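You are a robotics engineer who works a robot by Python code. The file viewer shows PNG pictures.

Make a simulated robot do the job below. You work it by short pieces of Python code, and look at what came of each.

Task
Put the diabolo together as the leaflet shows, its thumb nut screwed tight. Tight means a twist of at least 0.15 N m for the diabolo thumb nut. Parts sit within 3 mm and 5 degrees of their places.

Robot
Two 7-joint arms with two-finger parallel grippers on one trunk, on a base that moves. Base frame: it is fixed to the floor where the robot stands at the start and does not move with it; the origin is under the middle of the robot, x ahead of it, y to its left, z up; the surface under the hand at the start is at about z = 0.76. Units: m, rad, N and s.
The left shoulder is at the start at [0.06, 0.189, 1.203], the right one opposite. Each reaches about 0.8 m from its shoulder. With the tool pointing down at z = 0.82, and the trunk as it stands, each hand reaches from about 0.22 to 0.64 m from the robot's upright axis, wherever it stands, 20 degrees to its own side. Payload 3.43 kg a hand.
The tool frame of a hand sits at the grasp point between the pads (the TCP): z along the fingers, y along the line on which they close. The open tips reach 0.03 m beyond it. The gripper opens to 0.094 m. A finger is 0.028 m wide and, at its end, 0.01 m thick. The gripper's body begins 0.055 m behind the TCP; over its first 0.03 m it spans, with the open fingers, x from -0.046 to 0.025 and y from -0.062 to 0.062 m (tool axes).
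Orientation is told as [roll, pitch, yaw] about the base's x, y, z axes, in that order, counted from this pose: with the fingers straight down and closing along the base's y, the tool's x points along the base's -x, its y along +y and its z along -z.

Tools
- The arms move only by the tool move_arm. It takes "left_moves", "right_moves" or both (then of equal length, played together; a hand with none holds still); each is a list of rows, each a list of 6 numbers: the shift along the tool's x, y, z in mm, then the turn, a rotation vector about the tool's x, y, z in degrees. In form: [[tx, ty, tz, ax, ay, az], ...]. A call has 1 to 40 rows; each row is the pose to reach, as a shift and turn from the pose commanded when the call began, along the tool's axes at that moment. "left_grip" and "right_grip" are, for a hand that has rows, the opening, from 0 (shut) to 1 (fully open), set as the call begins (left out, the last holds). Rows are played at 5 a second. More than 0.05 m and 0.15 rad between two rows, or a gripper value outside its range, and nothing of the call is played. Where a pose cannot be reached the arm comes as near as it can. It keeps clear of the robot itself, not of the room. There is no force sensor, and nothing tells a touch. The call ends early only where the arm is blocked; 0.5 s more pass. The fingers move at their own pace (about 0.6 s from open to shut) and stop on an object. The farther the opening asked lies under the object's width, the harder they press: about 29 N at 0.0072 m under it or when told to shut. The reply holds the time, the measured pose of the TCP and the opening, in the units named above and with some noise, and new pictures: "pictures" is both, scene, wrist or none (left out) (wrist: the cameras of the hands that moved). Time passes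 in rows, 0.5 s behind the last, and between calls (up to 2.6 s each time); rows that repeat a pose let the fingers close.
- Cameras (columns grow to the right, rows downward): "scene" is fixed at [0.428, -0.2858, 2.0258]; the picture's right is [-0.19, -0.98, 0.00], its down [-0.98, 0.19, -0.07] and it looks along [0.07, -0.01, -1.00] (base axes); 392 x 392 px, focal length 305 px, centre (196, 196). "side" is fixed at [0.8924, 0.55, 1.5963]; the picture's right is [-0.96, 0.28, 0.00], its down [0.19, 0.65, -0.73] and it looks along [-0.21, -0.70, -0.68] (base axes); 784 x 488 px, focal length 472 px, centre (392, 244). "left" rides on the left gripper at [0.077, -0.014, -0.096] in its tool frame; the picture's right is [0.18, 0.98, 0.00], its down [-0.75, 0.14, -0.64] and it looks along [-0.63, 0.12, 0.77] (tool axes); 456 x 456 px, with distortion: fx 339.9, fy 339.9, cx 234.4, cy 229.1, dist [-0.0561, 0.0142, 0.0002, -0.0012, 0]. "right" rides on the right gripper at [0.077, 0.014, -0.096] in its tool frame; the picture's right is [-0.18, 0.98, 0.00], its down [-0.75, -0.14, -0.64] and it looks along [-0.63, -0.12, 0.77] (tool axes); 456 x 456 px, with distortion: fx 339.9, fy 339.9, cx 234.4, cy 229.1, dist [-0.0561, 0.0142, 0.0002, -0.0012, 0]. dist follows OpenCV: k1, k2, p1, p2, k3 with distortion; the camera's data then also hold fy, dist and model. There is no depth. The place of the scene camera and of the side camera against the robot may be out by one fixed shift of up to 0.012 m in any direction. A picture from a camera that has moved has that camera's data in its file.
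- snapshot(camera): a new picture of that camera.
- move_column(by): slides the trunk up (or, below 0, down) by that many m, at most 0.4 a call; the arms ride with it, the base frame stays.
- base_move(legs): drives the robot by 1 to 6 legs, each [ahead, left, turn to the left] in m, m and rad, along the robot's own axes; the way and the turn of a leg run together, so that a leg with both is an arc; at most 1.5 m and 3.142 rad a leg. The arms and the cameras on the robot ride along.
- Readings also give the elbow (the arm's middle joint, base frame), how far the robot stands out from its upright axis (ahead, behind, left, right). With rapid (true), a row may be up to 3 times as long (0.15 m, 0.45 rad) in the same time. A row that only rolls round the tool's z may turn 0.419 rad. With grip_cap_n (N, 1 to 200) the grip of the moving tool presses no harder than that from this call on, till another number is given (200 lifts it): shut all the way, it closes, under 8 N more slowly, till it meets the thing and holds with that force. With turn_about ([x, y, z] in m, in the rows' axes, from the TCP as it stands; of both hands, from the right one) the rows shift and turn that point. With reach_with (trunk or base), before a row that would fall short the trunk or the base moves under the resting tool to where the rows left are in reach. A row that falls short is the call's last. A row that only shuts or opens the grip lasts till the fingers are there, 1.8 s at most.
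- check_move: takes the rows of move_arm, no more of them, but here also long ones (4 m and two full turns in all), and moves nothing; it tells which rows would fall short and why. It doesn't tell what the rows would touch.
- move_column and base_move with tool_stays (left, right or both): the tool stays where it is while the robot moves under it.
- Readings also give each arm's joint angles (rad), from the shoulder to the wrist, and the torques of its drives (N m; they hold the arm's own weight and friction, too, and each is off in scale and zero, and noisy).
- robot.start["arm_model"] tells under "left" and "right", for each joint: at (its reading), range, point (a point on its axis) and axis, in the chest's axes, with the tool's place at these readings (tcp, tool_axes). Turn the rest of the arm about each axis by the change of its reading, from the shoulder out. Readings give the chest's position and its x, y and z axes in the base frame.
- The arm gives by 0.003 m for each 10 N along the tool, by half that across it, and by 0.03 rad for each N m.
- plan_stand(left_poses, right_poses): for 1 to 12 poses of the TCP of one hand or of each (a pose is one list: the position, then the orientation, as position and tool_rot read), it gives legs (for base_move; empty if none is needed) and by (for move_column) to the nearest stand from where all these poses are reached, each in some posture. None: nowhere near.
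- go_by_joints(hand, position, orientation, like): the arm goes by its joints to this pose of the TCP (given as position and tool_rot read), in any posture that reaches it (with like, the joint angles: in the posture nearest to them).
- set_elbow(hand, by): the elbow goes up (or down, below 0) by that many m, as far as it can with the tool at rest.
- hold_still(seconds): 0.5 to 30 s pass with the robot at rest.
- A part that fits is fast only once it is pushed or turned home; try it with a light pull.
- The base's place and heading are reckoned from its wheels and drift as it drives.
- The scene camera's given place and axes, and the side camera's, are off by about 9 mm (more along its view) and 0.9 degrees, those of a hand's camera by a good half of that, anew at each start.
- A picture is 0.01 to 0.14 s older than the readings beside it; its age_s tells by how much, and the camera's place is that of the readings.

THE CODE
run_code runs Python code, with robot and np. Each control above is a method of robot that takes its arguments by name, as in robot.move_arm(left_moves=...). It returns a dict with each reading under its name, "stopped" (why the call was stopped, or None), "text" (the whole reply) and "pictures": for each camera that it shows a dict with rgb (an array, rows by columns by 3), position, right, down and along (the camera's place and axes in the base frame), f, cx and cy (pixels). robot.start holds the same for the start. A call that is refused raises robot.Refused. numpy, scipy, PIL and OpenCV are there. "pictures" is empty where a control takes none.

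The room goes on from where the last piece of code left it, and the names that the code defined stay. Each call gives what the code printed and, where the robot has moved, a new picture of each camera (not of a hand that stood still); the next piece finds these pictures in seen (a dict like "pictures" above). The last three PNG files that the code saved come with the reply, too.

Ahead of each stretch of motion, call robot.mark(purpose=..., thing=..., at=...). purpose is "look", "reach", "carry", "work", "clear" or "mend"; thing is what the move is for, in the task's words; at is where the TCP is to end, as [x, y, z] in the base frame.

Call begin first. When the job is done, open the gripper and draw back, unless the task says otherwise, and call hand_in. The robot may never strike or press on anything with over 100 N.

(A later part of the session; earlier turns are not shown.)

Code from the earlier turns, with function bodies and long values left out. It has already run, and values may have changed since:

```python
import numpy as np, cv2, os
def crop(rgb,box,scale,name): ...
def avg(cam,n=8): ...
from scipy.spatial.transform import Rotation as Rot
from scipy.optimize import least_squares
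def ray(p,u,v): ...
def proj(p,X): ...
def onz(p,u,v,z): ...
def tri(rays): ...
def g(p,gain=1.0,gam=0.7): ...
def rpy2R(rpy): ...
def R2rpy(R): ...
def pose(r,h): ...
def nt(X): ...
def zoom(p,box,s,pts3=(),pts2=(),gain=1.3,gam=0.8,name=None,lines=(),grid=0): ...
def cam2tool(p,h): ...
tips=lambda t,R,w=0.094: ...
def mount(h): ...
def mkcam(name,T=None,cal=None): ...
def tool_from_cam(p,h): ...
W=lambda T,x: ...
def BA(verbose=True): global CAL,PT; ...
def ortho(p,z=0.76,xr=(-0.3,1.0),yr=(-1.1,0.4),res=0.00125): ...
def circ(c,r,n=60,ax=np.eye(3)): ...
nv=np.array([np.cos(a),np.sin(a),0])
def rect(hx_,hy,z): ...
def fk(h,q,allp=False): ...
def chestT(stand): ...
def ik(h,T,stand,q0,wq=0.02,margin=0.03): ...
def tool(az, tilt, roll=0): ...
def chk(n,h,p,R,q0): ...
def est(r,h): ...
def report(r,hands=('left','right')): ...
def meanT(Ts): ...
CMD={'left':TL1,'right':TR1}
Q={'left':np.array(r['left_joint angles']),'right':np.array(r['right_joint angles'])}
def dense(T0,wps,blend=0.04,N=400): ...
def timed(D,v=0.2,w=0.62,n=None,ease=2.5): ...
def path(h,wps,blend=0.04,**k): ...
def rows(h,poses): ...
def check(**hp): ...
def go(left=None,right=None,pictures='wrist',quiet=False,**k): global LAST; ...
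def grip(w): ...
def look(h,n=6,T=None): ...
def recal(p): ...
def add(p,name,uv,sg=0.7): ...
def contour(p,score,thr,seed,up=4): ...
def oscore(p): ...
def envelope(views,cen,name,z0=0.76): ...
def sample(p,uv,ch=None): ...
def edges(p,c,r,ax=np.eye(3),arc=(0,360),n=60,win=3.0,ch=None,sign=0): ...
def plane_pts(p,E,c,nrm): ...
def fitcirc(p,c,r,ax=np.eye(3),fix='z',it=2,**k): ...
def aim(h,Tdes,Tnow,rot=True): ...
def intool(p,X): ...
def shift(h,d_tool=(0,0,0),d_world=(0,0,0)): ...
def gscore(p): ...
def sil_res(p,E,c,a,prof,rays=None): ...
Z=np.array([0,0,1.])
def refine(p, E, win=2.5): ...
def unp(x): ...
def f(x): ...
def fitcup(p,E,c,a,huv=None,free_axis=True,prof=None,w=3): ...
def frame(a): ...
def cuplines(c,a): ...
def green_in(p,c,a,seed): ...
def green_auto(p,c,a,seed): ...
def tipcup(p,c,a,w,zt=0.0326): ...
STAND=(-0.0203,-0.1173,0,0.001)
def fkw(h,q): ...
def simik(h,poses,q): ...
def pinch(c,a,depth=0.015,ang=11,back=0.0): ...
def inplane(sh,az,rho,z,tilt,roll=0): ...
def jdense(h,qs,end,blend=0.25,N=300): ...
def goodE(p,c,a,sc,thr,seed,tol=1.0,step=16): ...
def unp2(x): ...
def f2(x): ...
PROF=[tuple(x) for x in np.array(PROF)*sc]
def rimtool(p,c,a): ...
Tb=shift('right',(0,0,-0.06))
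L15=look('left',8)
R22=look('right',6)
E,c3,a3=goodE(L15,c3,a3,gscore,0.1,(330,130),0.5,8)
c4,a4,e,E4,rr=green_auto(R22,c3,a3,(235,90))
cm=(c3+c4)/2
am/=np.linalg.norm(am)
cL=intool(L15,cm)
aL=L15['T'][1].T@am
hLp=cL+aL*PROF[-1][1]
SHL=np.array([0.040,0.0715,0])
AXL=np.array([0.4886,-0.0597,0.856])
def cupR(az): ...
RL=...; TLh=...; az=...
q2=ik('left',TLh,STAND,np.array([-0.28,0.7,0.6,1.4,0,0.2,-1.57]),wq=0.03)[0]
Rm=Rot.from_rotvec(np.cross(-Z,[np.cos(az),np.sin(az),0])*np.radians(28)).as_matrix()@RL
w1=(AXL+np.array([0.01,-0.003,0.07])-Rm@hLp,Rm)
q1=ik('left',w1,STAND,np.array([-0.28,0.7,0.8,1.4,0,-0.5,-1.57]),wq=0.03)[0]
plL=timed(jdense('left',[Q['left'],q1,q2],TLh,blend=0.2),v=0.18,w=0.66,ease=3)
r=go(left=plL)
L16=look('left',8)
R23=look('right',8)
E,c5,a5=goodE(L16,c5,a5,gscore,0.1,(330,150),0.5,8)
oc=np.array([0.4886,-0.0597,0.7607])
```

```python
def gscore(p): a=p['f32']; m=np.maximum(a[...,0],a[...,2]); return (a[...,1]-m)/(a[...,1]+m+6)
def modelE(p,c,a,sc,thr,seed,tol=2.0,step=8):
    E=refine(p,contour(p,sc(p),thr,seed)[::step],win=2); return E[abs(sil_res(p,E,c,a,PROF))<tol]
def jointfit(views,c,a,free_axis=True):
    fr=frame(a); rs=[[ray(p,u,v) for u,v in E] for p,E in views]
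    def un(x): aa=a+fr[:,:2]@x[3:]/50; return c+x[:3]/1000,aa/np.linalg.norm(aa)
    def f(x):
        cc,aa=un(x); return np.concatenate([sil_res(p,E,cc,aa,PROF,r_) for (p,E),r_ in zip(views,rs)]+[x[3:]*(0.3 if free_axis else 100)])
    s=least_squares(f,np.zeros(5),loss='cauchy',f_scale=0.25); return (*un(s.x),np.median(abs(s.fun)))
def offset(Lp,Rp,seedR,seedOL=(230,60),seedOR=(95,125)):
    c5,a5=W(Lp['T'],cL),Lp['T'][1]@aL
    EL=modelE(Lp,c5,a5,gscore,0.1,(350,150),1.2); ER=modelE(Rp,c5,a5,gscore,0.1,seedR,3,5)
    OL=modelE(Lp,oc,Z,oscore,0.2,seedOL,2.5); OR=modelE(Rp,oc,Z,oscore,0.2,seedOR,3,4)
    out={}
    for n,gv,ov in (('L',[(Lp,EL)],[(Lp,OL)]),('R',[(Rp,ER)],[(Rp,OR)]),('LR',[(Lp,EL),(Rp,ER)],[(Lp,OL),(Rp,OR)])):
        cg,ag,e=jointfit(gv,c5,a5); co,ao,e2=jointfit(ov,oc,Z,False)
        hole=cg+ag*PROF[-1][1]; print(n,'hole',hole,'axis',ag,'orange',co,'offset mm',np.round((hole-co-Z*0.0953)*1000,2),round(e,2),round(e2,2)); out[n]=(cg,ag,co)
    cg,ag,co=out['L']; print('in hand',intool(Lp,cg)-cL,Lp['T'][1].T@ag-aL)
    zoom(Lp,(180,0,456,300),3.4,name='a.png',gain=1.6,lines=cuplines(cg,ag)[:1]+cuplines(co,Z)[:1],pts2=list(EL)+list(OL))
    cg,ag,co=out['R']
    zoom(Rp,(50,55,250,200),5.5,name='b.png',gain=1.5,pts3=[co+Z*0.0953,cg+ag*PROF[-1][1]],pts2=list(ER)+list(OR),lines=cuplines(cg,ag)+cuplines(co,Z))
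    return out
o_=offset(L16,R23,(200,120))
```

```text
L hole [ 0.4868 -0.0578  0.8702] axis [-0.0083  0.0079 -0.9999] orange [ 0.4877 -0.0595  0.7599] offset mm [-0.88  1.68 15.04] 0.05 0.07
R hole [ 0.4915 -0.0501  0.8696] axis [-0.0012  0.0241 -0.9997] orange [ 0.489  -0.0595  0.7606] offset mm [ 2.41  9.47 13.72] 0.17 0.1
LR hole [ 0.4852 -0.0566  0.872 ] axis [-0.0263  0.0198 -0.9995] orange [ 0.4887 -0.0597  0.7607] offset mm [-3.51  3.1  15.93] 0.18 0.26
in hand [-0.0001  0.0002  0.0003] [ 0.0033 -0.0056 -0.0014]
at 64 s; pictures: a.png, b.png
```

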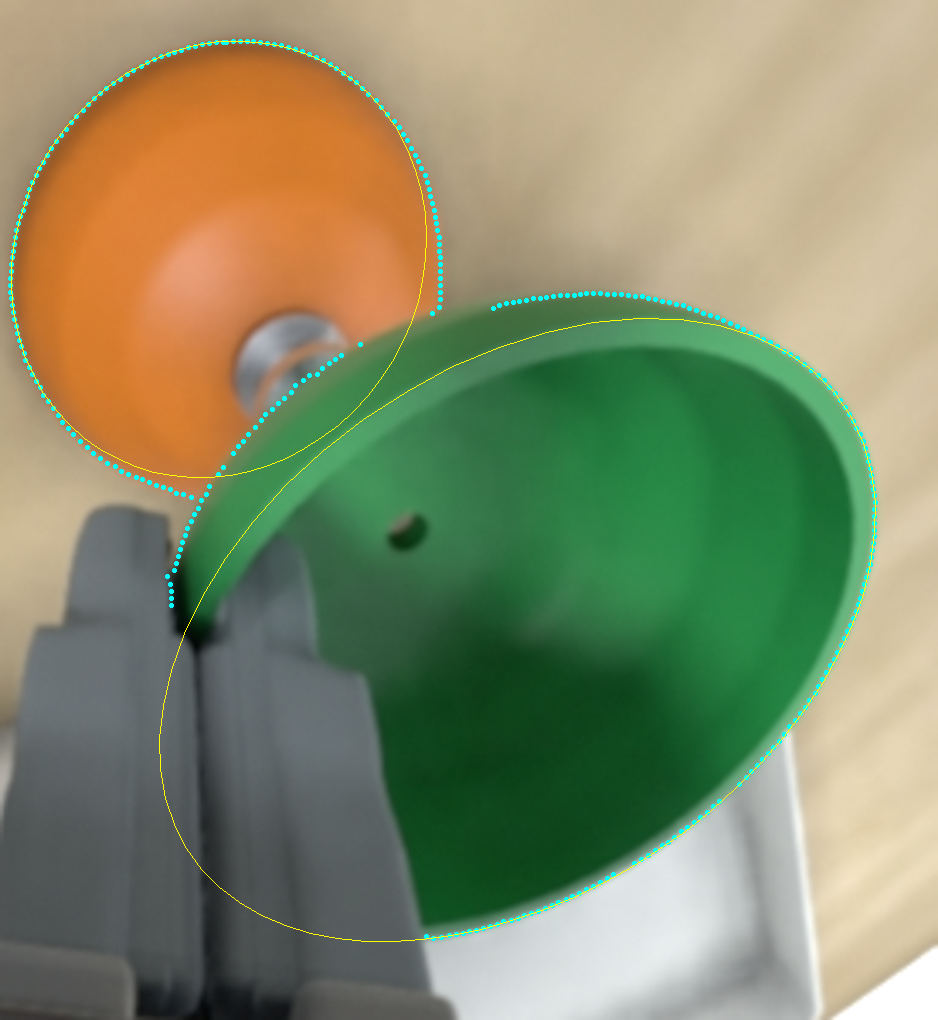

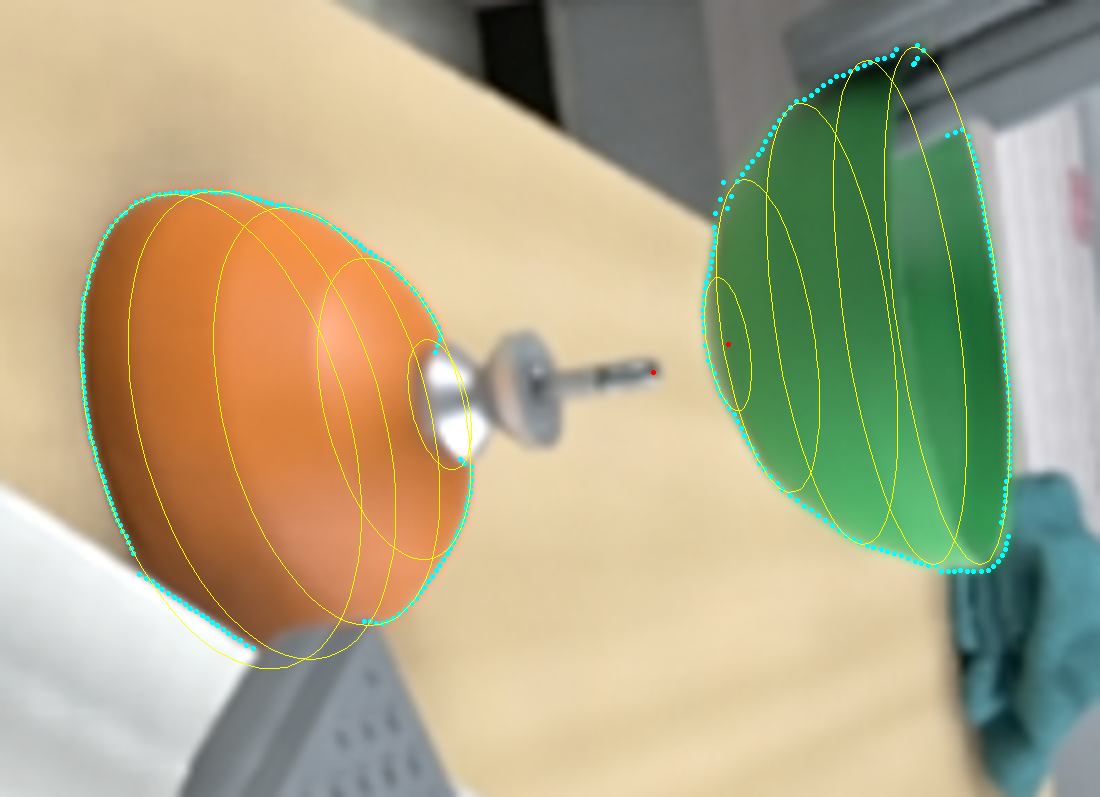

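```python
def rightview(Rp,cg,ag,seedR):
    co=oc
    for i in range(2):
        OR=modelE(Rp,co,Z,oscore,0.2,(95,125),2.0 if i==0 else 0.7,4); co,_,e2=jointfit([(Rp,OR)],co,Z,False)
    for tol in (5,2,0.8):
        ER=modelE(Rp,cg,ag,gscore,0.1,seedR,tol,4); rs=[ray(Rp,u,v) for u,v in ER]
        s=least_squares(lambda x:sil_res(Rp,ER,cg+x/1000,ag,PROF,rs),np.zeros(3),loss='soft_l1',f_scale=0.5); cg=cg+s.x/1000
    d=cg+ag*PROF[-1][1]-co-Z*0.0953; v=co-Rp['position']; v[2]=0; v/=np.linalg.norm(v); l=np.cross(Z,v)
    print('right view: offset',d*1000,'along',d@v*1000,'lateral',d@l*1000,'lat dir',l,np.median(abs(s.fun)))
    zoom(Rp,(50,55,250,200),5.5,name='b.png',gain=1.5,pts3=[co+Z*0.0953,cg+ag*PROF[-1][1]],pts2=list(ER)+list(OR),lines=cuplines(cg,ag)+cuplines(co,Z))
    return d,v,l
d,v,l=rightview(R23,*o_['L'][:2],(200,120))
```

```text
right view: offset [ 0.5656  6.0145 14.8756] along 5.3665893436368535 lateral 2.773835729851615 lat dir [-0.8415  0.5403  0.    ] 0.21160475676098497
at 64 s; pictures: b.png
```

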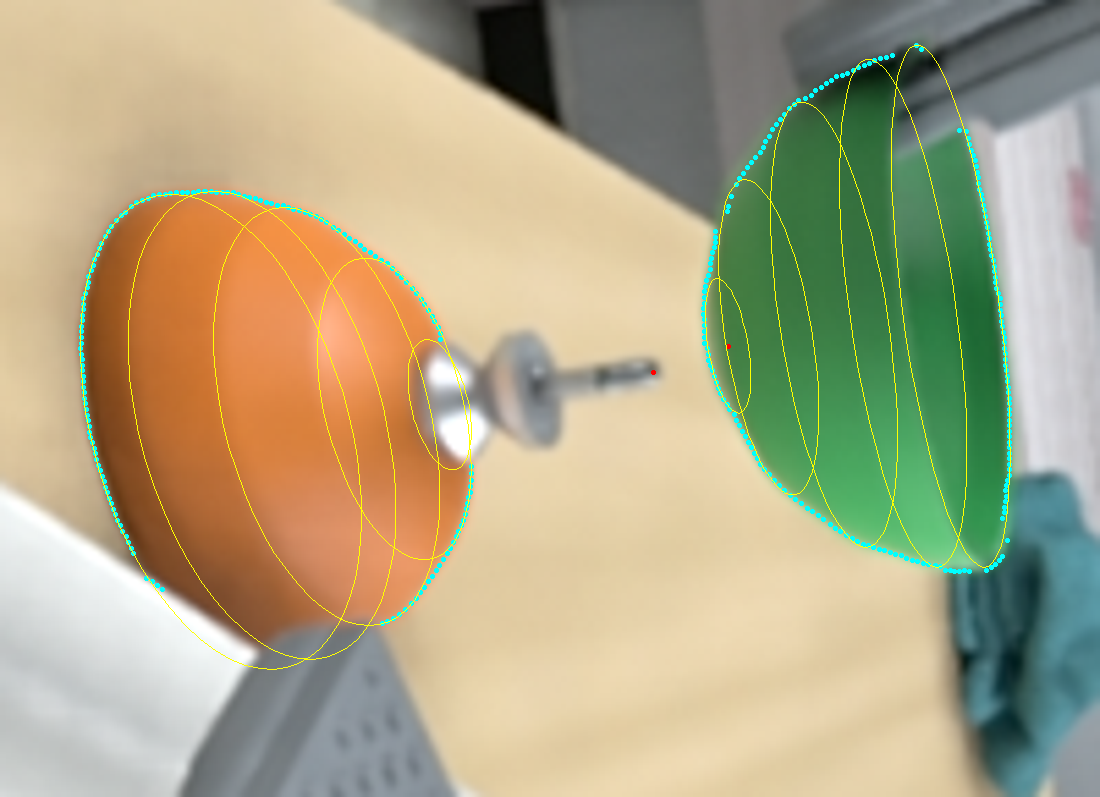

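```python
r=go(left=path('left',[shift('left',d_world=(0.0012,-0.0022,-0.011))],v=0.04))
L17=look('left',8); R24=look('right',8)
def leftview(Lp):
    c5,a5=W(Lp['T'],cL),Lp['T'][1]@aL
    EL=modelE(Lp,c5,a5,gscore,0.1,(350,150),1.2); cg,ag,e=jointfit([(Lp,EL)],c5,a5)
    co=oc
    for tol in (2.5,0.7):
        OL=modelE(Lp,co,Z,oscore,0.2,(230,60),tol); co,_,e2=jointfit([(Lp,OL)],co,Z,False)
    d=cg+ag*PROF[-1][1]-co-Z*0.0953; v=co-Lp['position']; v[2]=0; v/=np.linalg.norm(v); l=np.cross(Z,v)
    print('left view: offset',d*1000,'along',d@v*1000,'lateral',d@l*1000,'lat dir',l,'axis',ag,'in hand',(intool(Lp,cg)-cL)*1000,'orange',co)
    zoom(Lp,(200,40,350,200),6.5,name='a.png',gain=1.8,pts3=[co+Z*0.0953],lines=[circ(cg+ag*PROF[-1][1],0.0035),circ(co+Z*0.0953,0.003)],pts2=list(EL)+list(OL))
    return cg,ag,co
cg,ag,co=leftview(L17); d,v,l=rightview(R24,cg,ag,(195,120))
```

```text
{"left joints allow a turn about the tool's z of": [1.396, -4.538]}
4 rows
t 64.5 stopped None base [-0.0229, -0.1169, 0.0] chest [-0.0182, -0.1179, 1.2008]
  left read d mm [-0.5  2.3  0.3] d deg [ 0.12  0.12 -0.02]
  left fk d mm [-2.5  3.   1.1] d deg [0.1  0.15 0.15]
  left cam d mm [-1.4  1.   1.1] d deg [0.24 0.21 0.16]
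  left w 0.0051 q [-0.29, 0.415, 0.88, 1.428, -0.012, 0.187, -1.527] tau [0.48, -9.26, -7.58, -2.8, -0.12, -0.24, -0.08]
left view: offset [-0.043   0.0516  6.0012] along -0.06669711150229773 lateral -0.007667763997863089 lat dir [ 0.8365  0.548  -0.    ] axis [-0.0073  0.0076 -0.9999] in hand [-0.1285  0.2024  0.3381] orange [ 0.4883 -0.0596  0.7601]
right view: offset [2.4504 6.1231 4.9778] along 6.475796519735728 lateral 1.2496221527638458 lat dir [-0.8412  0.5407  0.    ] 0.22418324716035748
at 65 s; pictures: scene, left, side, a.png, b.png
```

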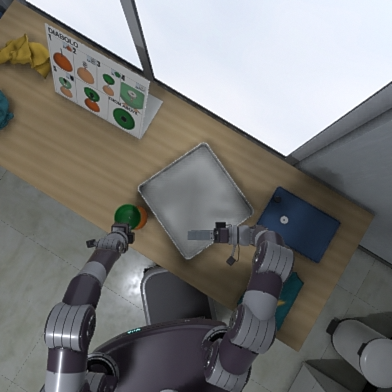

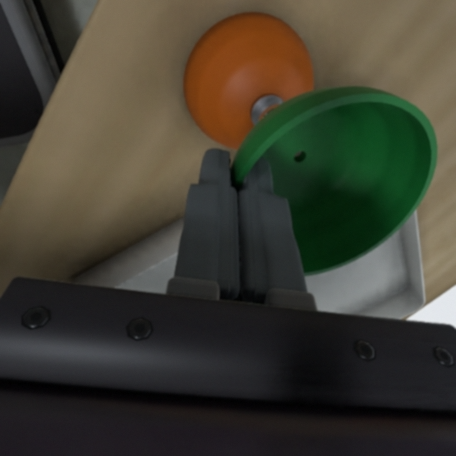

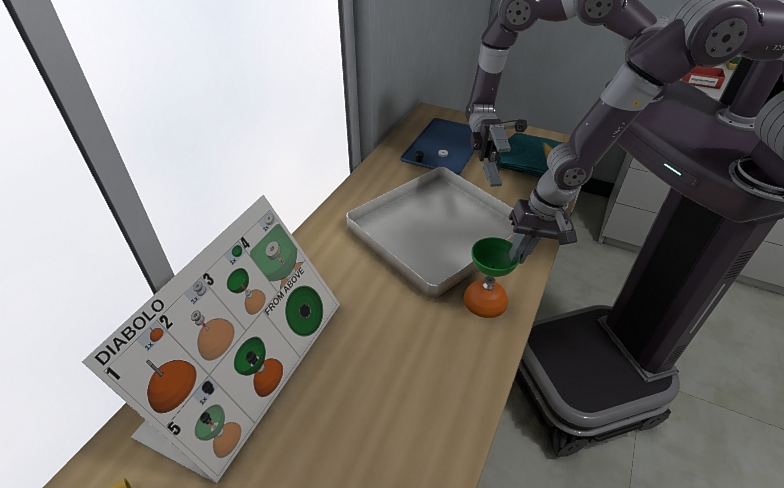

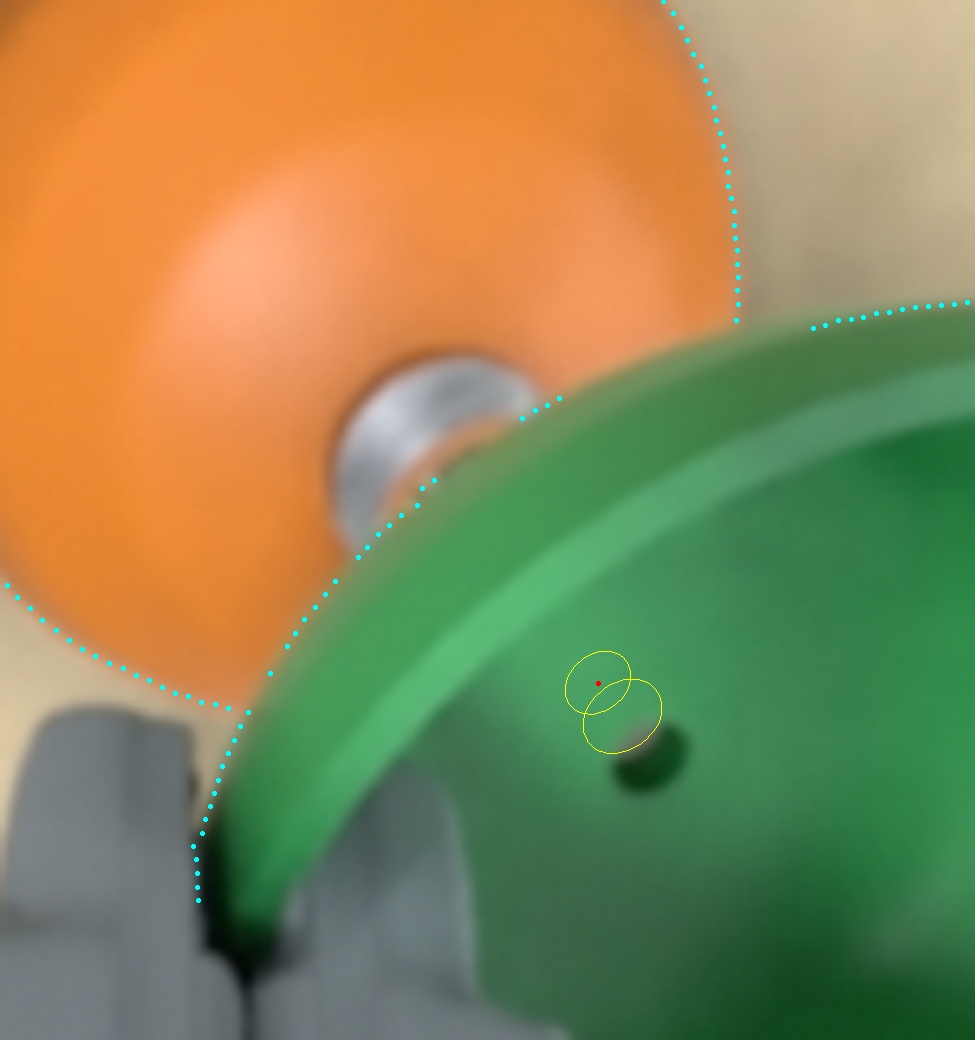

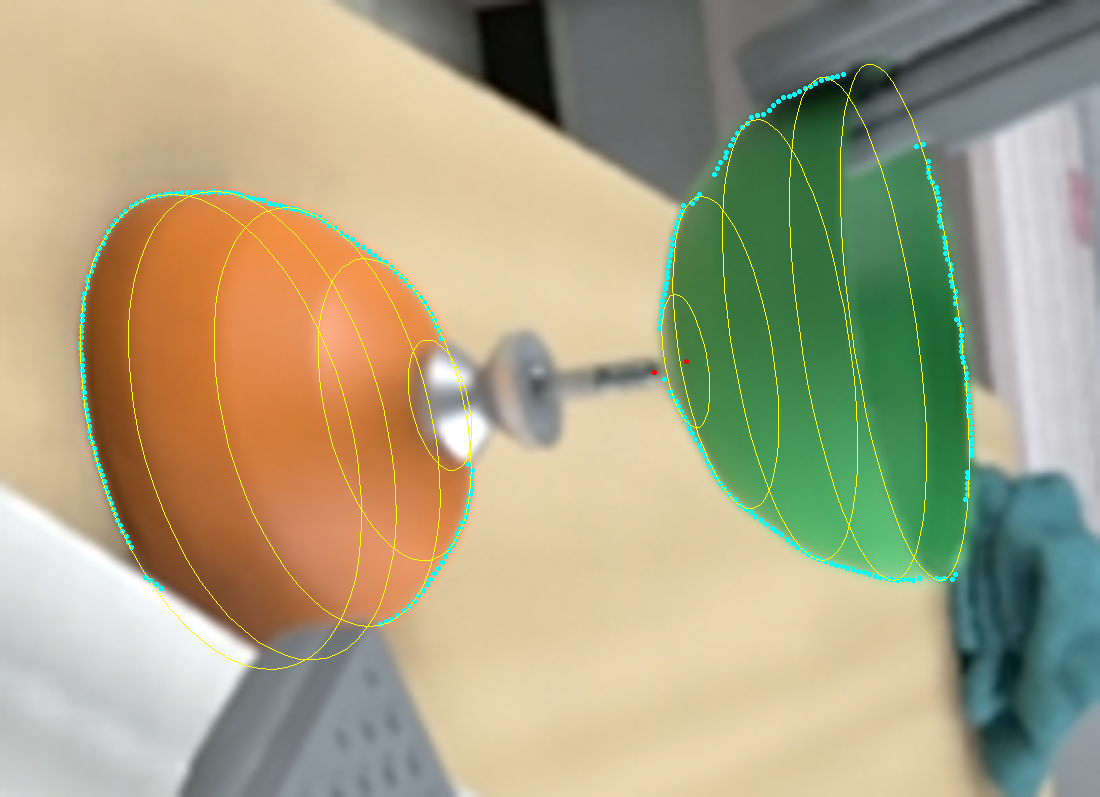

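```python
r=go(left=path('left',[shift('left',d_world=(0.0003,-0.0004,-0.014))],v=0.03))
L18=look('left',6); R25=look('right',6)
cg,ag,co=leftview(L18); d,v,l=rightview(R25,cg,ag,(185,120))
```

```text
{"left joints allow a turn about the tool's z of": [4.189, -4.538]}
5 rows
t 66.0 stopped None base [-0.0229, -0.1169, 0.0] chest [-0.0182, -0.1179, 1.2008]
  left read d mm [ 1.1  2.1 -1.9] d deg [ 0.12  0.12 -0.02]
  left fk d mm [-2.   2.8 -0.6] d deg [0.15 0.25 0.16]
  left cam d mm [-1.6 -0.1  0.3] d deg [0.02 0.2  0.19]
  left w 0.0051 q [-0.291, 0.463, 0.887, 1.398, -0.016, 0.164, -1.522] tau [1.1, -9.31, -7.31, -2.86, -0.01, -0.14, -0.07]
left view: offset [ 1.3389 -1.0735 -9.0554] along 1.6282625050816018 lateral 0.5421550924577231 lat dir [ 0.84    0.5426 -0.    ] axis [-0.0105  0.0083 -0.9999] in hand [-0.097   0.1887  0.1535] orange [ 0.4876 -0.0593  0.7597]
right view: offset [ 2.49    2.7421 -9.5714] along 3.653178630747654 lateral -0.6110694098427613 lat dir [-0.8411  0.5409  0.    ] 0.18643454097614157
at 66 s; pictures: scene, left, side, a.png, b.png
```

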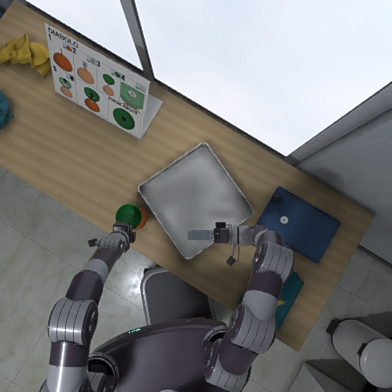

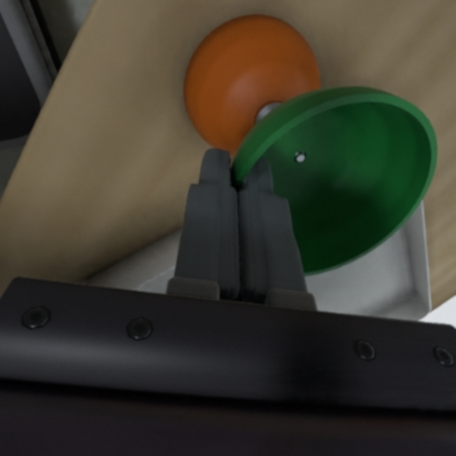

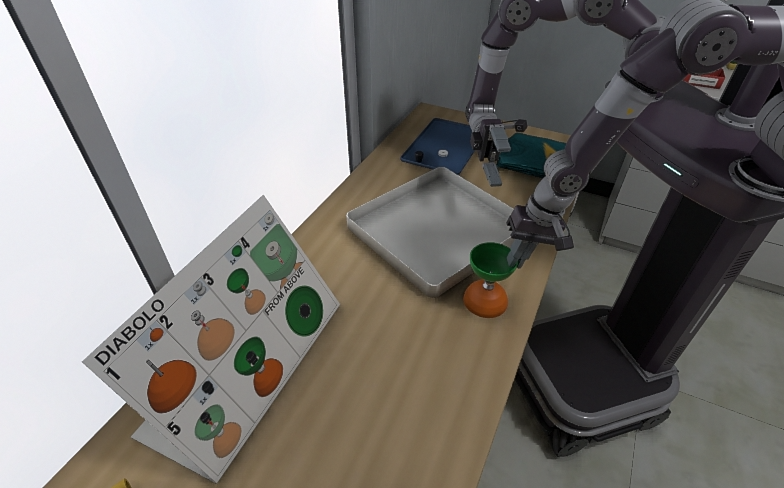

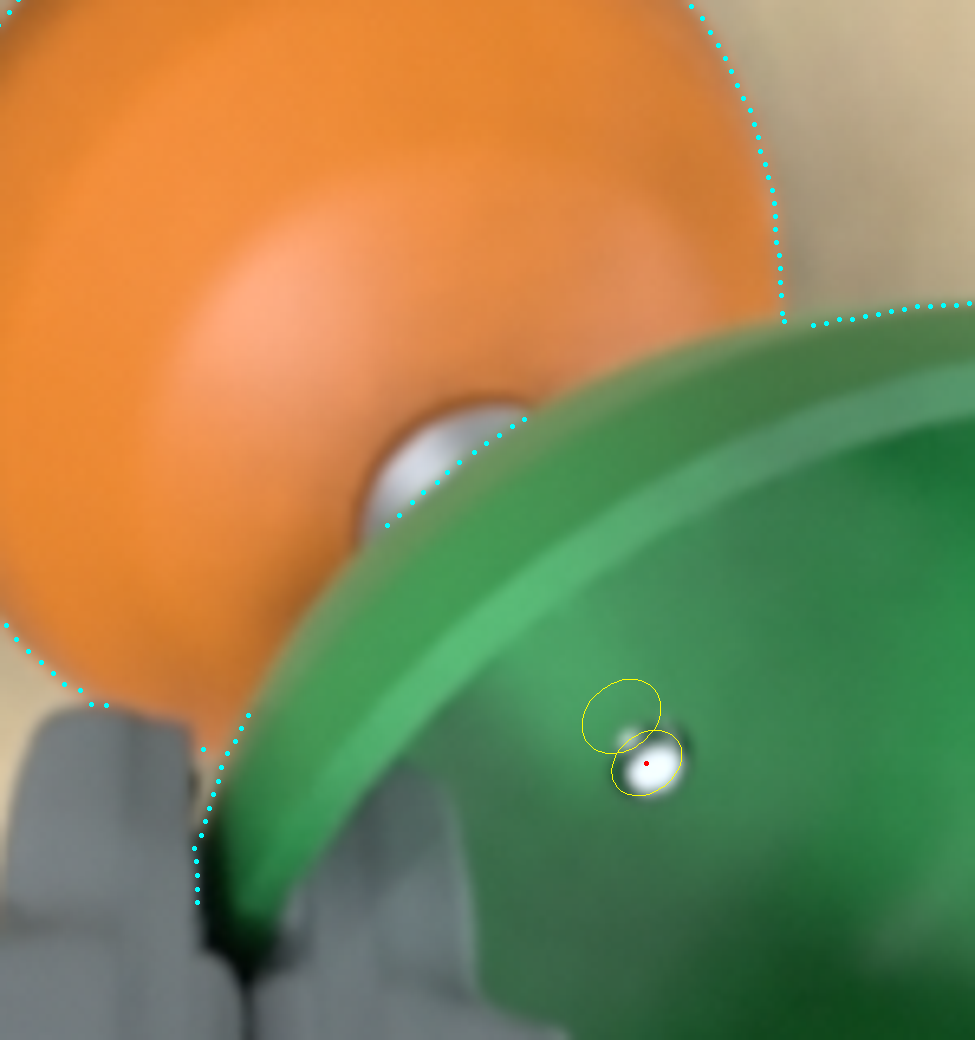

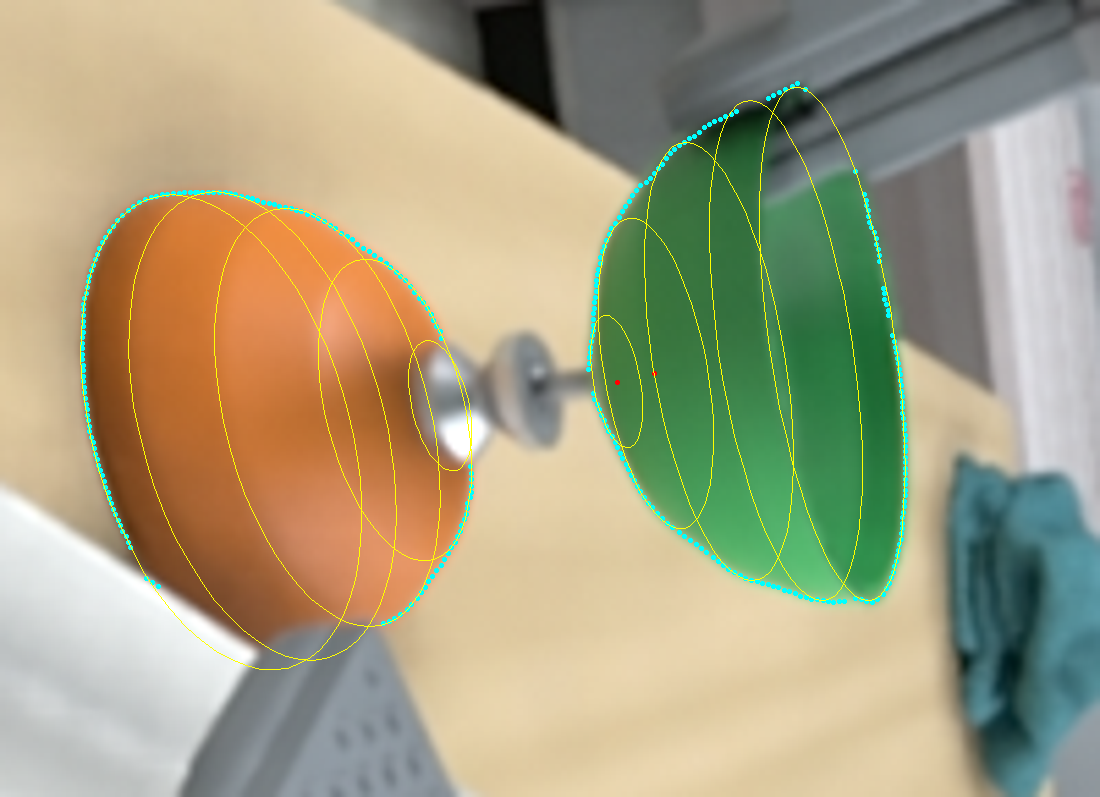

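```python
r=go(left=path('left',[shift('left',d_world=(-0.0007,0.0004,-0.0173))],v=0.04))
L19=look('left',6); R26=look('right',6)
cg,ag,co=leftview(L19); d,v,l=rightview(R26,cg,ag,(170,130))
```

```text
{"left joints allow a turn about the tool's z of": [4.189, -4.538]}
5 rows
t 67.3 stopped None base [-0.0229, -0.1169, 0.0] chest [-0.0183, -0.1179, 1.2009]
  left read d mm [ 0.   0.9 -1.4] d deg [ 0.06 -0.1   0.1 ]
  left fk d mm [-0.7  2.2  0.6] d deg [ 0.06 -0.09  0.16]
  left cam d mm [-0.9 -1.6 -0.3] d deg [0.09 0.08 0.08]
  left w 0.0051 q [-0.291, 0.51, 0.897, 1.37, -0.023, 0.129, -1.515] tau [0.41, -9.5, -6.73, -2.3, -0.19, -0.1, -0.06]
left view: offset [  0.7229  -0.9142 -26.2302] along 1.1611187907274603 lateral 0.10104964025852742 lat dir [ 0.8352  0.5499 -0.    ] axis [-0.0037  0.0046 -1.    ] in hand [-0.1484  0.3218  0.3755] orange [ 0.4884 -0.0604  0.76  ]
right view: offset [  2.1618   3.1183 -26.8535] along 3.792038819821702 lateral -0.13186305890152458 lat dir [-0.8411  0.5408  0.    ] 0.13302096219130077
at 67 s; pictures: scene, left, side, a.png, b.png
```

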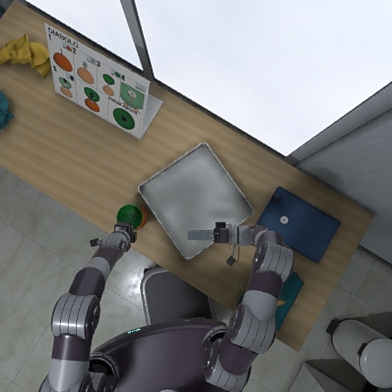

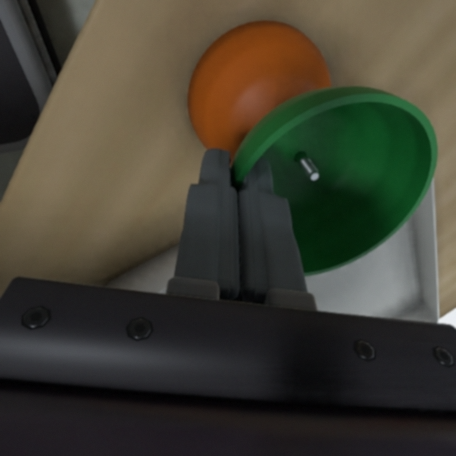

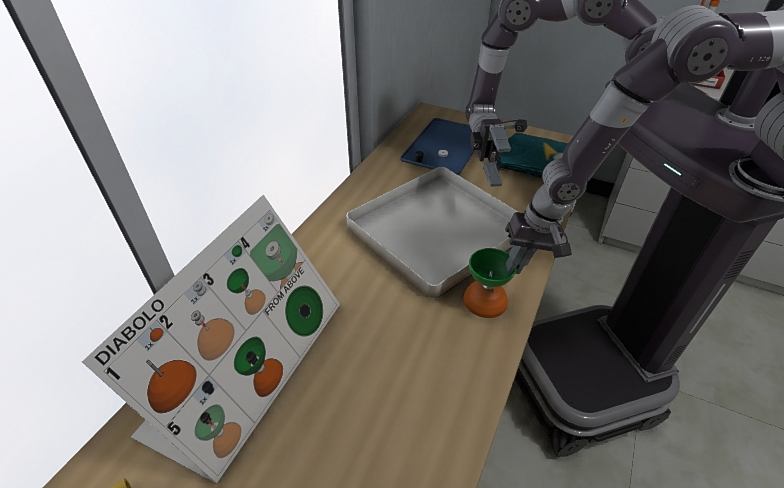

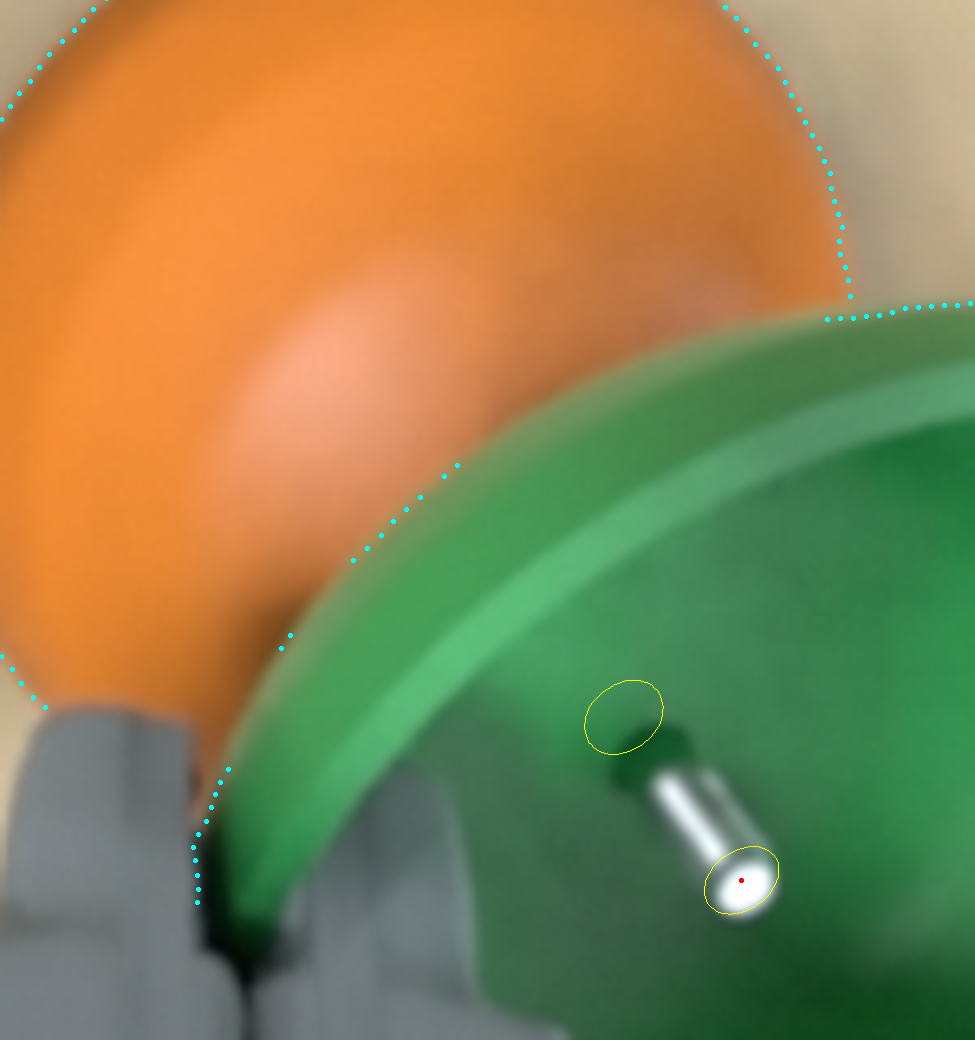

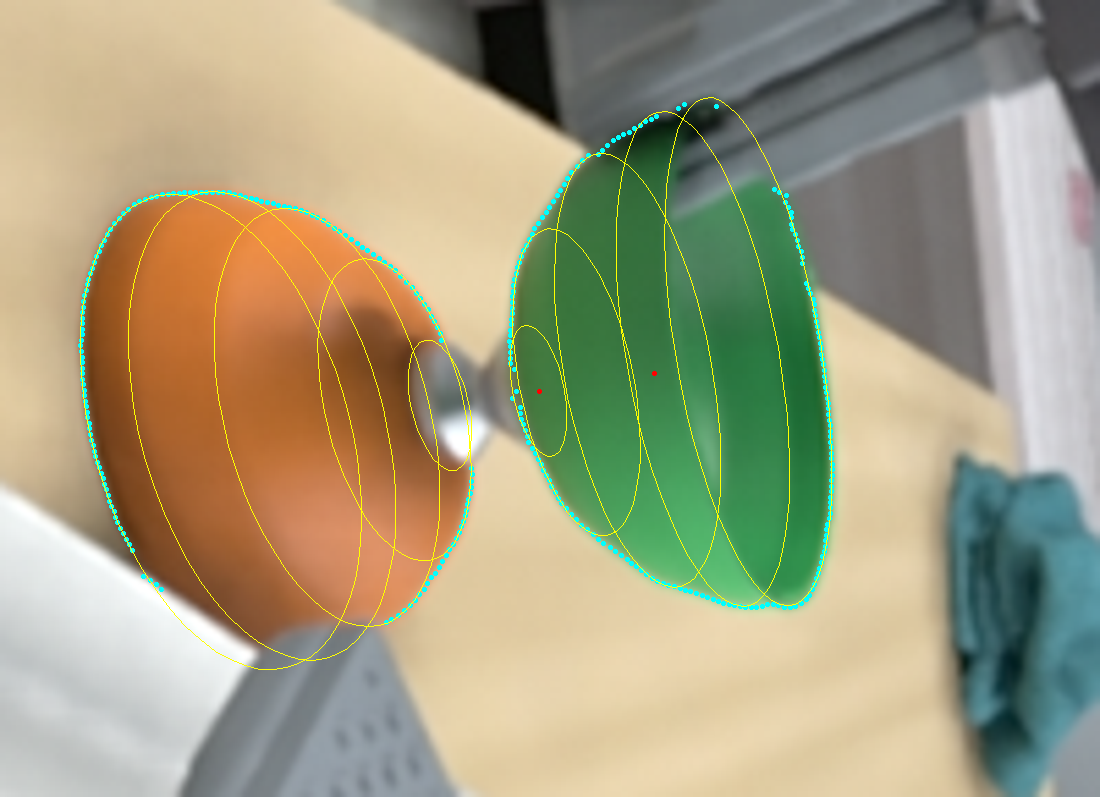

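```python
TA=shift('left',(0,0,-0.04))
robot.mark(purpose='clear',thing='green cup',at=list(TA[0]))
r=go(left=[CMD['left']]+path('left',[TA],v=0.12,ease=1.5),left_grip=grip(0.024))
L20=look('left',6); R27=look('right',6)
EL=modelE(L20,cg,ag,gscore,0.1,tuple(proj(L20,cg)[0]),2.0); cg2,ag2,e=jointfit([(L20,EL)],cg,ag); print('green now',cg2,ag2,e)
d,v,l=rightview(R27,cg2,ag2,(170,130))
im=ortho(L20,z=0.7603,xr=(0.28,0.60),yr=(-0.22,0.10),res=0.00035); im.save('a.png')
```

```text
{"left joints allow a turn about the tool's z of": [1.396, -4.538]}
5 rows
t 69.1 stopped None base [-0.0229, -0.1169, 0.0] chest [-0.0183, -0.1179, 1.2008]
  left read d mm [-0.6  2.7 -1.5] d deg [ 0.15 -0.    0.15]
  left fk d mm [-2.4  3.2 -0.3] d deg [0.08 0.03 0.28]
  left cam d mm [-2.1 -0.1 -2.3] d deg [0.07 0.07 0.14]
  left w 0.0242 q [-0.29, 0.372, 0.89, 1.475, -0.017, 0.171, -1.52] tau [0.73, -8.26, -7.19, -2.84, -0.13, -0.08, -0.07]
green now [ 0.4885 -0.0603  0.877 ] [-0.0062  0.0075 -1.    ] 0.06937801936340166
right view: offset [  1.3417   2.6115 -26.6632] along 2.9221809173891824 lateral 0.2843162502322855 lat dir [-0.841  0.541  0.   ] 0.18476706505106844
at 69 s; pictures: scene, left, side, b.png, a.png
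```

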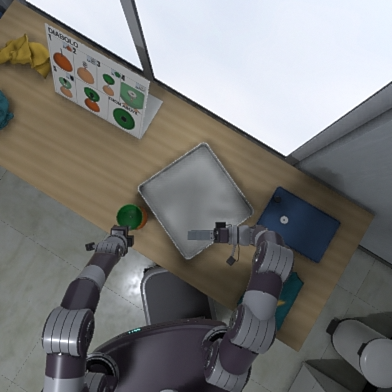

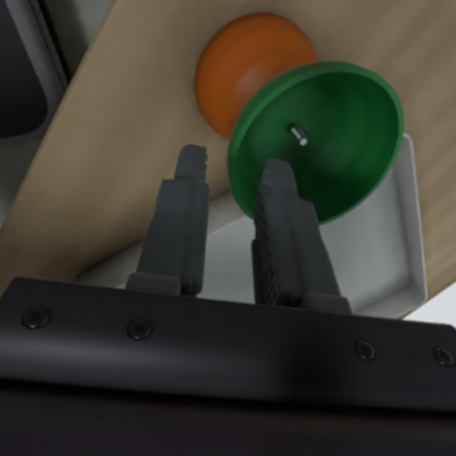

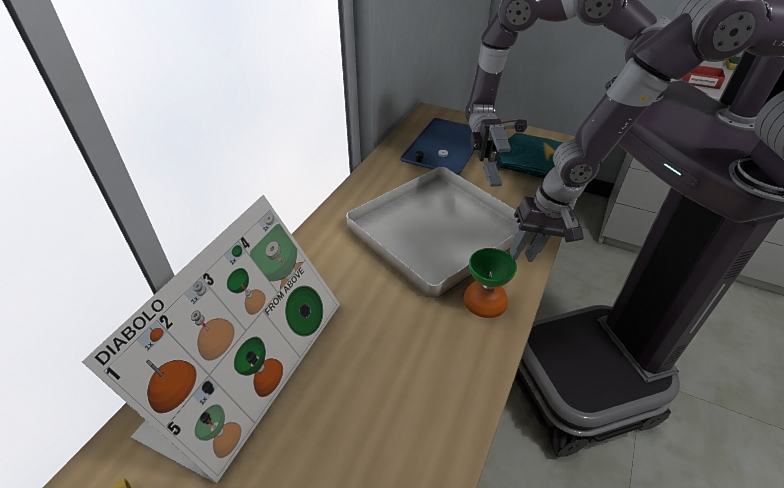

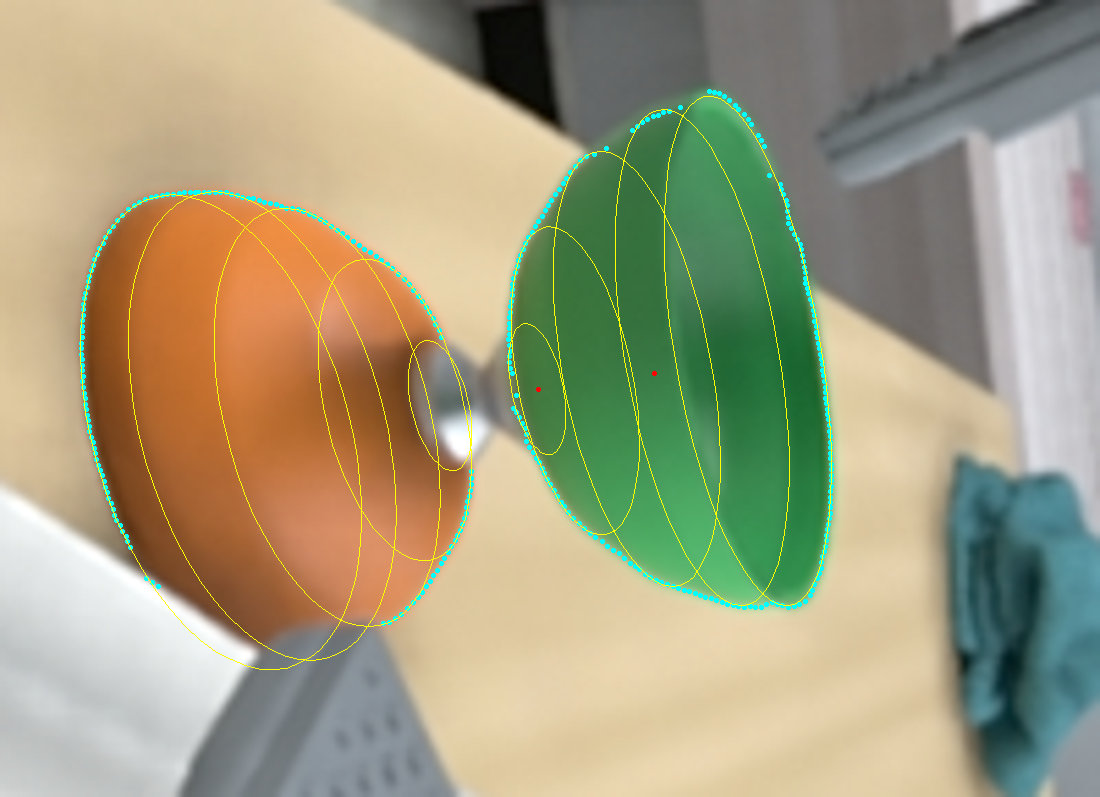

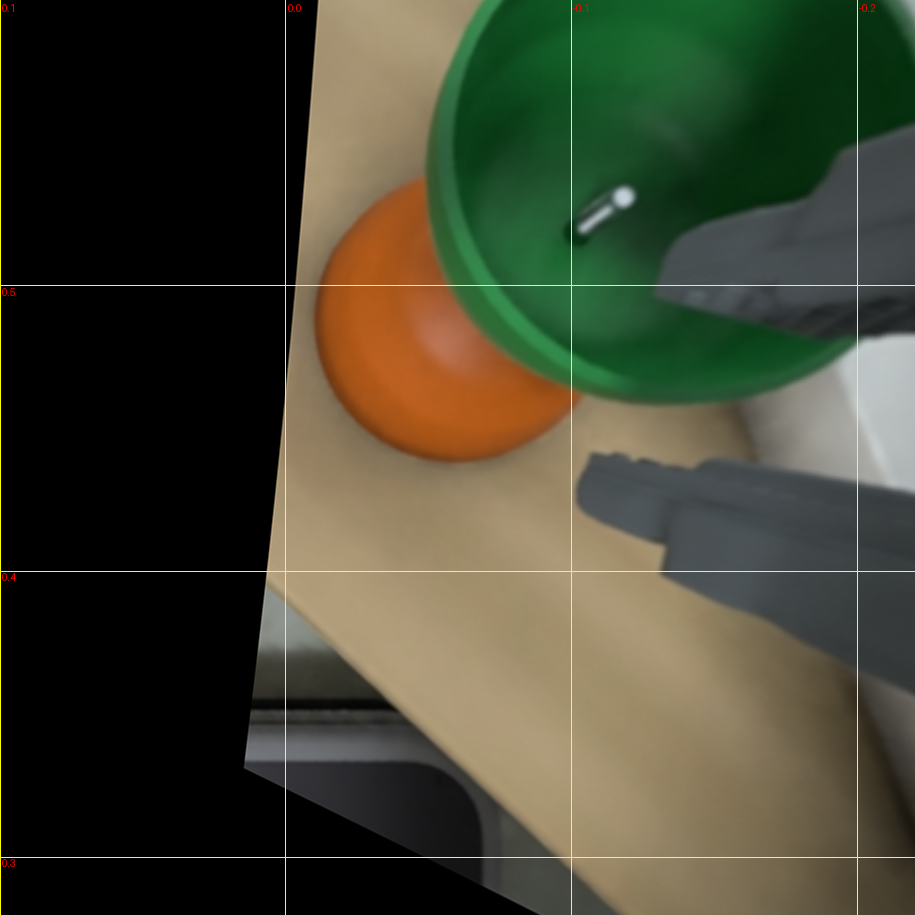

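```python
def box(x,y,z,n=5): return np.stack(np.meshgrid(np.linspace(*x,n),np.linspace(*y,n),np.linspace(*z,n)),-1).reshape(-1,3)
def handpts(h,w):
    m,Rm=mount(h); d={}
    d['fingers']=np.vstack([box((-.014,.014),(s*w/2,s*(w/2+.011)),(.01,.031)) for s in(1,-1)]+[box((-.015,.015),(s*w/2,s*(w/2+.018)),(-.055,.01),7) for s in(1,-1)])
    d['body']=np.vstack([box((-.025,.025),(-.05,.05),(-.10,-.055),7),box((-.046,-.025),(-.022,.022),(-.095,-.055))]+[circ([0,0,z],.04,16) for z in(-.1,-.13,-.16,-.2,-.24)])
    d['cam']=np.vstack([m+box((-.014,.014),(-.014,.014),(-.028,.003),3)@Rm.T,np.linspace([.035,0,-.115],m-Rm[:,2]*.013,6)+[0,0,.007]])
    return d
OC=np.array([0.4884,-0.060,0.7603]); GCc=OC+Z*0.117
def sdcup(X,c,a):
    X=X-c; z=X@a; rr=np.linalg.norm(X-z[:,None]*a,axis=1); pr=np.array(PROF); sd=np.maximum(-z,z-pr[-1,1])
    for (r1,z1),(r2,z2) in zip(pr,pr[1:]):
        n=np.array([z2-z1,r1-r2]); n/=np.linalg.norm(n); sd=np.maximum(sd,(rr-r1)*n[0]+(z-z1)*n[1])
    return sd
wt=np.array([[0.604,-0.1025],[0.732,-0.4008],[0.4163,-0.5402],[0.2812,-0.2439]]); wc=wt.mean(0); wu=(wt[0]-wt[3]+wt[1]-wt[2]); wu/=np.linalg.norm(wu); wv=np.array([-wu[1],wu[0]])
def obst(X):
    return dict(table=np.maximum(X[:,2]-0.7605,0.287-X@nv),orange=sdcup(X,OC,Z),green=sdcup(X,GCc,-Z),
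      tray=np.maximum(X[:,2]-0.803,np.maximum(abs((X[:,:2]-wc)@wu)-0.177,abs((X[:,:2]-wc)@wv)-0.168)))
def clearance(h,poses,w):
    for part,Pn in handpts(h,w).items():
        m={}
        for i,T in enumerate(poses):
            for k,v in obst(T[0]+Pn@T[1].T).items():
                if k not in m or v.min()<m[k][0]: m[k]=(v.min(),i)
        print(part,{k:(round(v[0]*1000),v[1]) for k,v in m.items()})
RHo=tool(-42.7,75)
THold=(OC+nv*0.005+Z*0.031-RHo[:,2]*0.03,RHo)
TC=(THold[0]-nv*0.045+Z*0.014,RHo)
clearance('left',[THold],0.091)
TB=inplane(SHL,-15,0.345,0.915,45,55)
qB=ik('left',TB,STAND,np.array([-0.28,0.4,1.1,1.7,0,-0.8,-1.0]),wq=0.03)[0]; qC=ik('left',TC,STAND,np.array([0.1,1.2,1.0,1.3,-0.8,-1.6,-0.1]),wq=0.03)[0]; print(Q['left'],qB,qC,sep='\n')
plL=timed(jdense('left',[Q['left'],qB,qC],TC,blend=0.4),v=0.18,w=0.66,ease=3); print(len(plL)); print(np.round([T[0] for T in plL],3))
clearance('left',plL,0.094); rc=check(left=plL)
```

```text
fingers {'table': (17, 0), 'orange': (0, 0), 'green': (31, 0), 'tray': (48, 0)}
body {'table': (26, 0), 'orange': (40, 0), 'green': (19, 0), 'tray': (124, 0)}
cam {'table': (15, 0), 'orange': (76, 0), 'green': (111, 0), 'tray': (185, 0)}
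[-0.29   0.372  0.89   1.475 -0.017  0.171 -1.52 ]
[-0.26    0.3138  1.1771  1.8161 -0.0011 -0.9496 -0.9611]
[ 0.1968  1.2542  0.8798  1.1716 -0.9135 -1.4062 -0.1343]
17
[[ 0.43  -0.045  0.928]
 [ 0.428 -0.044  0.922]
 [ 0.423 -0.041  0.914]
 [ 0.415 -0.037  0.908]
 [ 0.406 -0.033  0.906]
 [ 0.396 -0.028  0.906]
 [ 0.389 -0.024  0.907]
 [ 0.391 -0.022  0.906]
 [ 0.403 -0.024  0.9  ]
 [ 0.421 -0.026  0.887]
 [ 0.435 -0.026  0.873]
 [ 0.444 -0.025  0.86 ]
 [ 0.448 -0.022  0.846]
 [ 0.447 -0.019  0.832]
 [ 0.443 -0.016  0.821]
 [ 0.439 -0.014  0.815]
 [ 0.438 -0.013  0.813]]
fingers {'table': (31, 16), 'orange': (18, 13), 'green': (-2, 11), 'tray': (77, 12)}
body {'table': (43, 16), 'orange': (86, 14), 'green': (33, 12), 'tray': (131, 10)}
cam {'table': (54, 13), 'orange': (120, 13), 'green': (101, 3), 'tray': (199, 3)}
every row is in reach
at 69 s; pictures: scene, side
```

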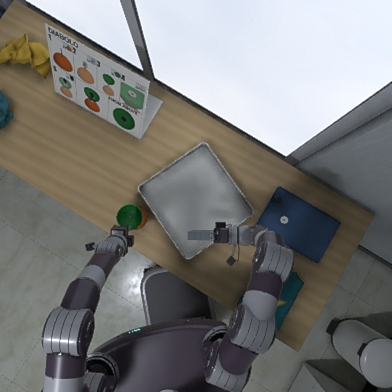

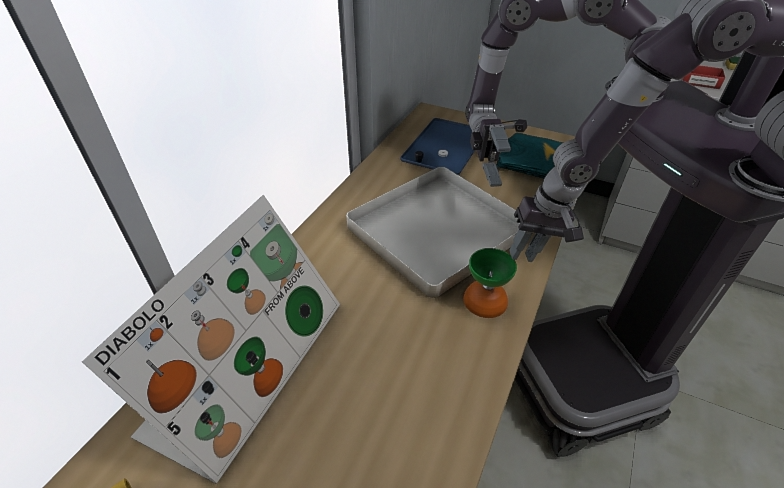

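```python
TB=inplane(SHL,-16,0.345,0.925,42,65)
TB2=(np.array([0.388,0.012,0.845]),tool(-34,66,12))
plL=path('left',[TB,TB2,TC],blend=0.04,v=0.18,w=0.66,ease=3); print(len(plL))
clearance('left',plL,0.094); rc=check(left=plL)
ok=all(obst(T[0]+handpts('left',0.094)['fingers']@T[1].T)['green'].min()>0.012 for T in plL)
if ok and 'every row' in rc['text']:
    robot.mark(purpose='reach',thing='orange cup, to steady it',at=list(THold[0]))
    r=go(left=plL,left_grip=1.0)
    L21=look('left',6)
    zoom(L21,(0,0,456,320),2.5,name='a.png',gain=1.6,lines=cuplines(OC,Z)+cuplines(GCc,-Z))
```

```text
17
fingers {'table': (31, 16), 'orange': (22, 16), 'green': (25, 9), 'tray': (89, 16)}
body {'table': (43, 16), 'orange': (87, 16), 'green': (61, 16), 'tray': (155, 3)}
cam {'table': (60, 16), 'orange': (122, 16), 'green': (113, 2), 'tray': (207, 0)}
every row is in reach
{"left joints allow a turn about the tool's z of": [2.967, -3.142]}
17 rows
t 73.3 stopped None base [-0.0229, -0.1169, 0.0] chest [-0.0172, -0.1173, 1.201]
  left read d mm [-1.2  3.2  0.1] d deg [-0.18 -0.15  0.13]
  left fk d mm [-2.2  4.5  0.8] d deg [-0.2  -0.04  0.19]
  left cam d mm [-3.2  2.5  0.1] d deg [-0.15 -0.17  0.13]
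  left w 0.0937 q [0.208, 1.239, 0.894, 1.18, -0.922, -1.414, -0.14] tau [-0.33, -9.18, -4.0, -0.28, -0.28, -0.75, -0.11]
at 73 s; pictures: scene, left, side, a.png
```

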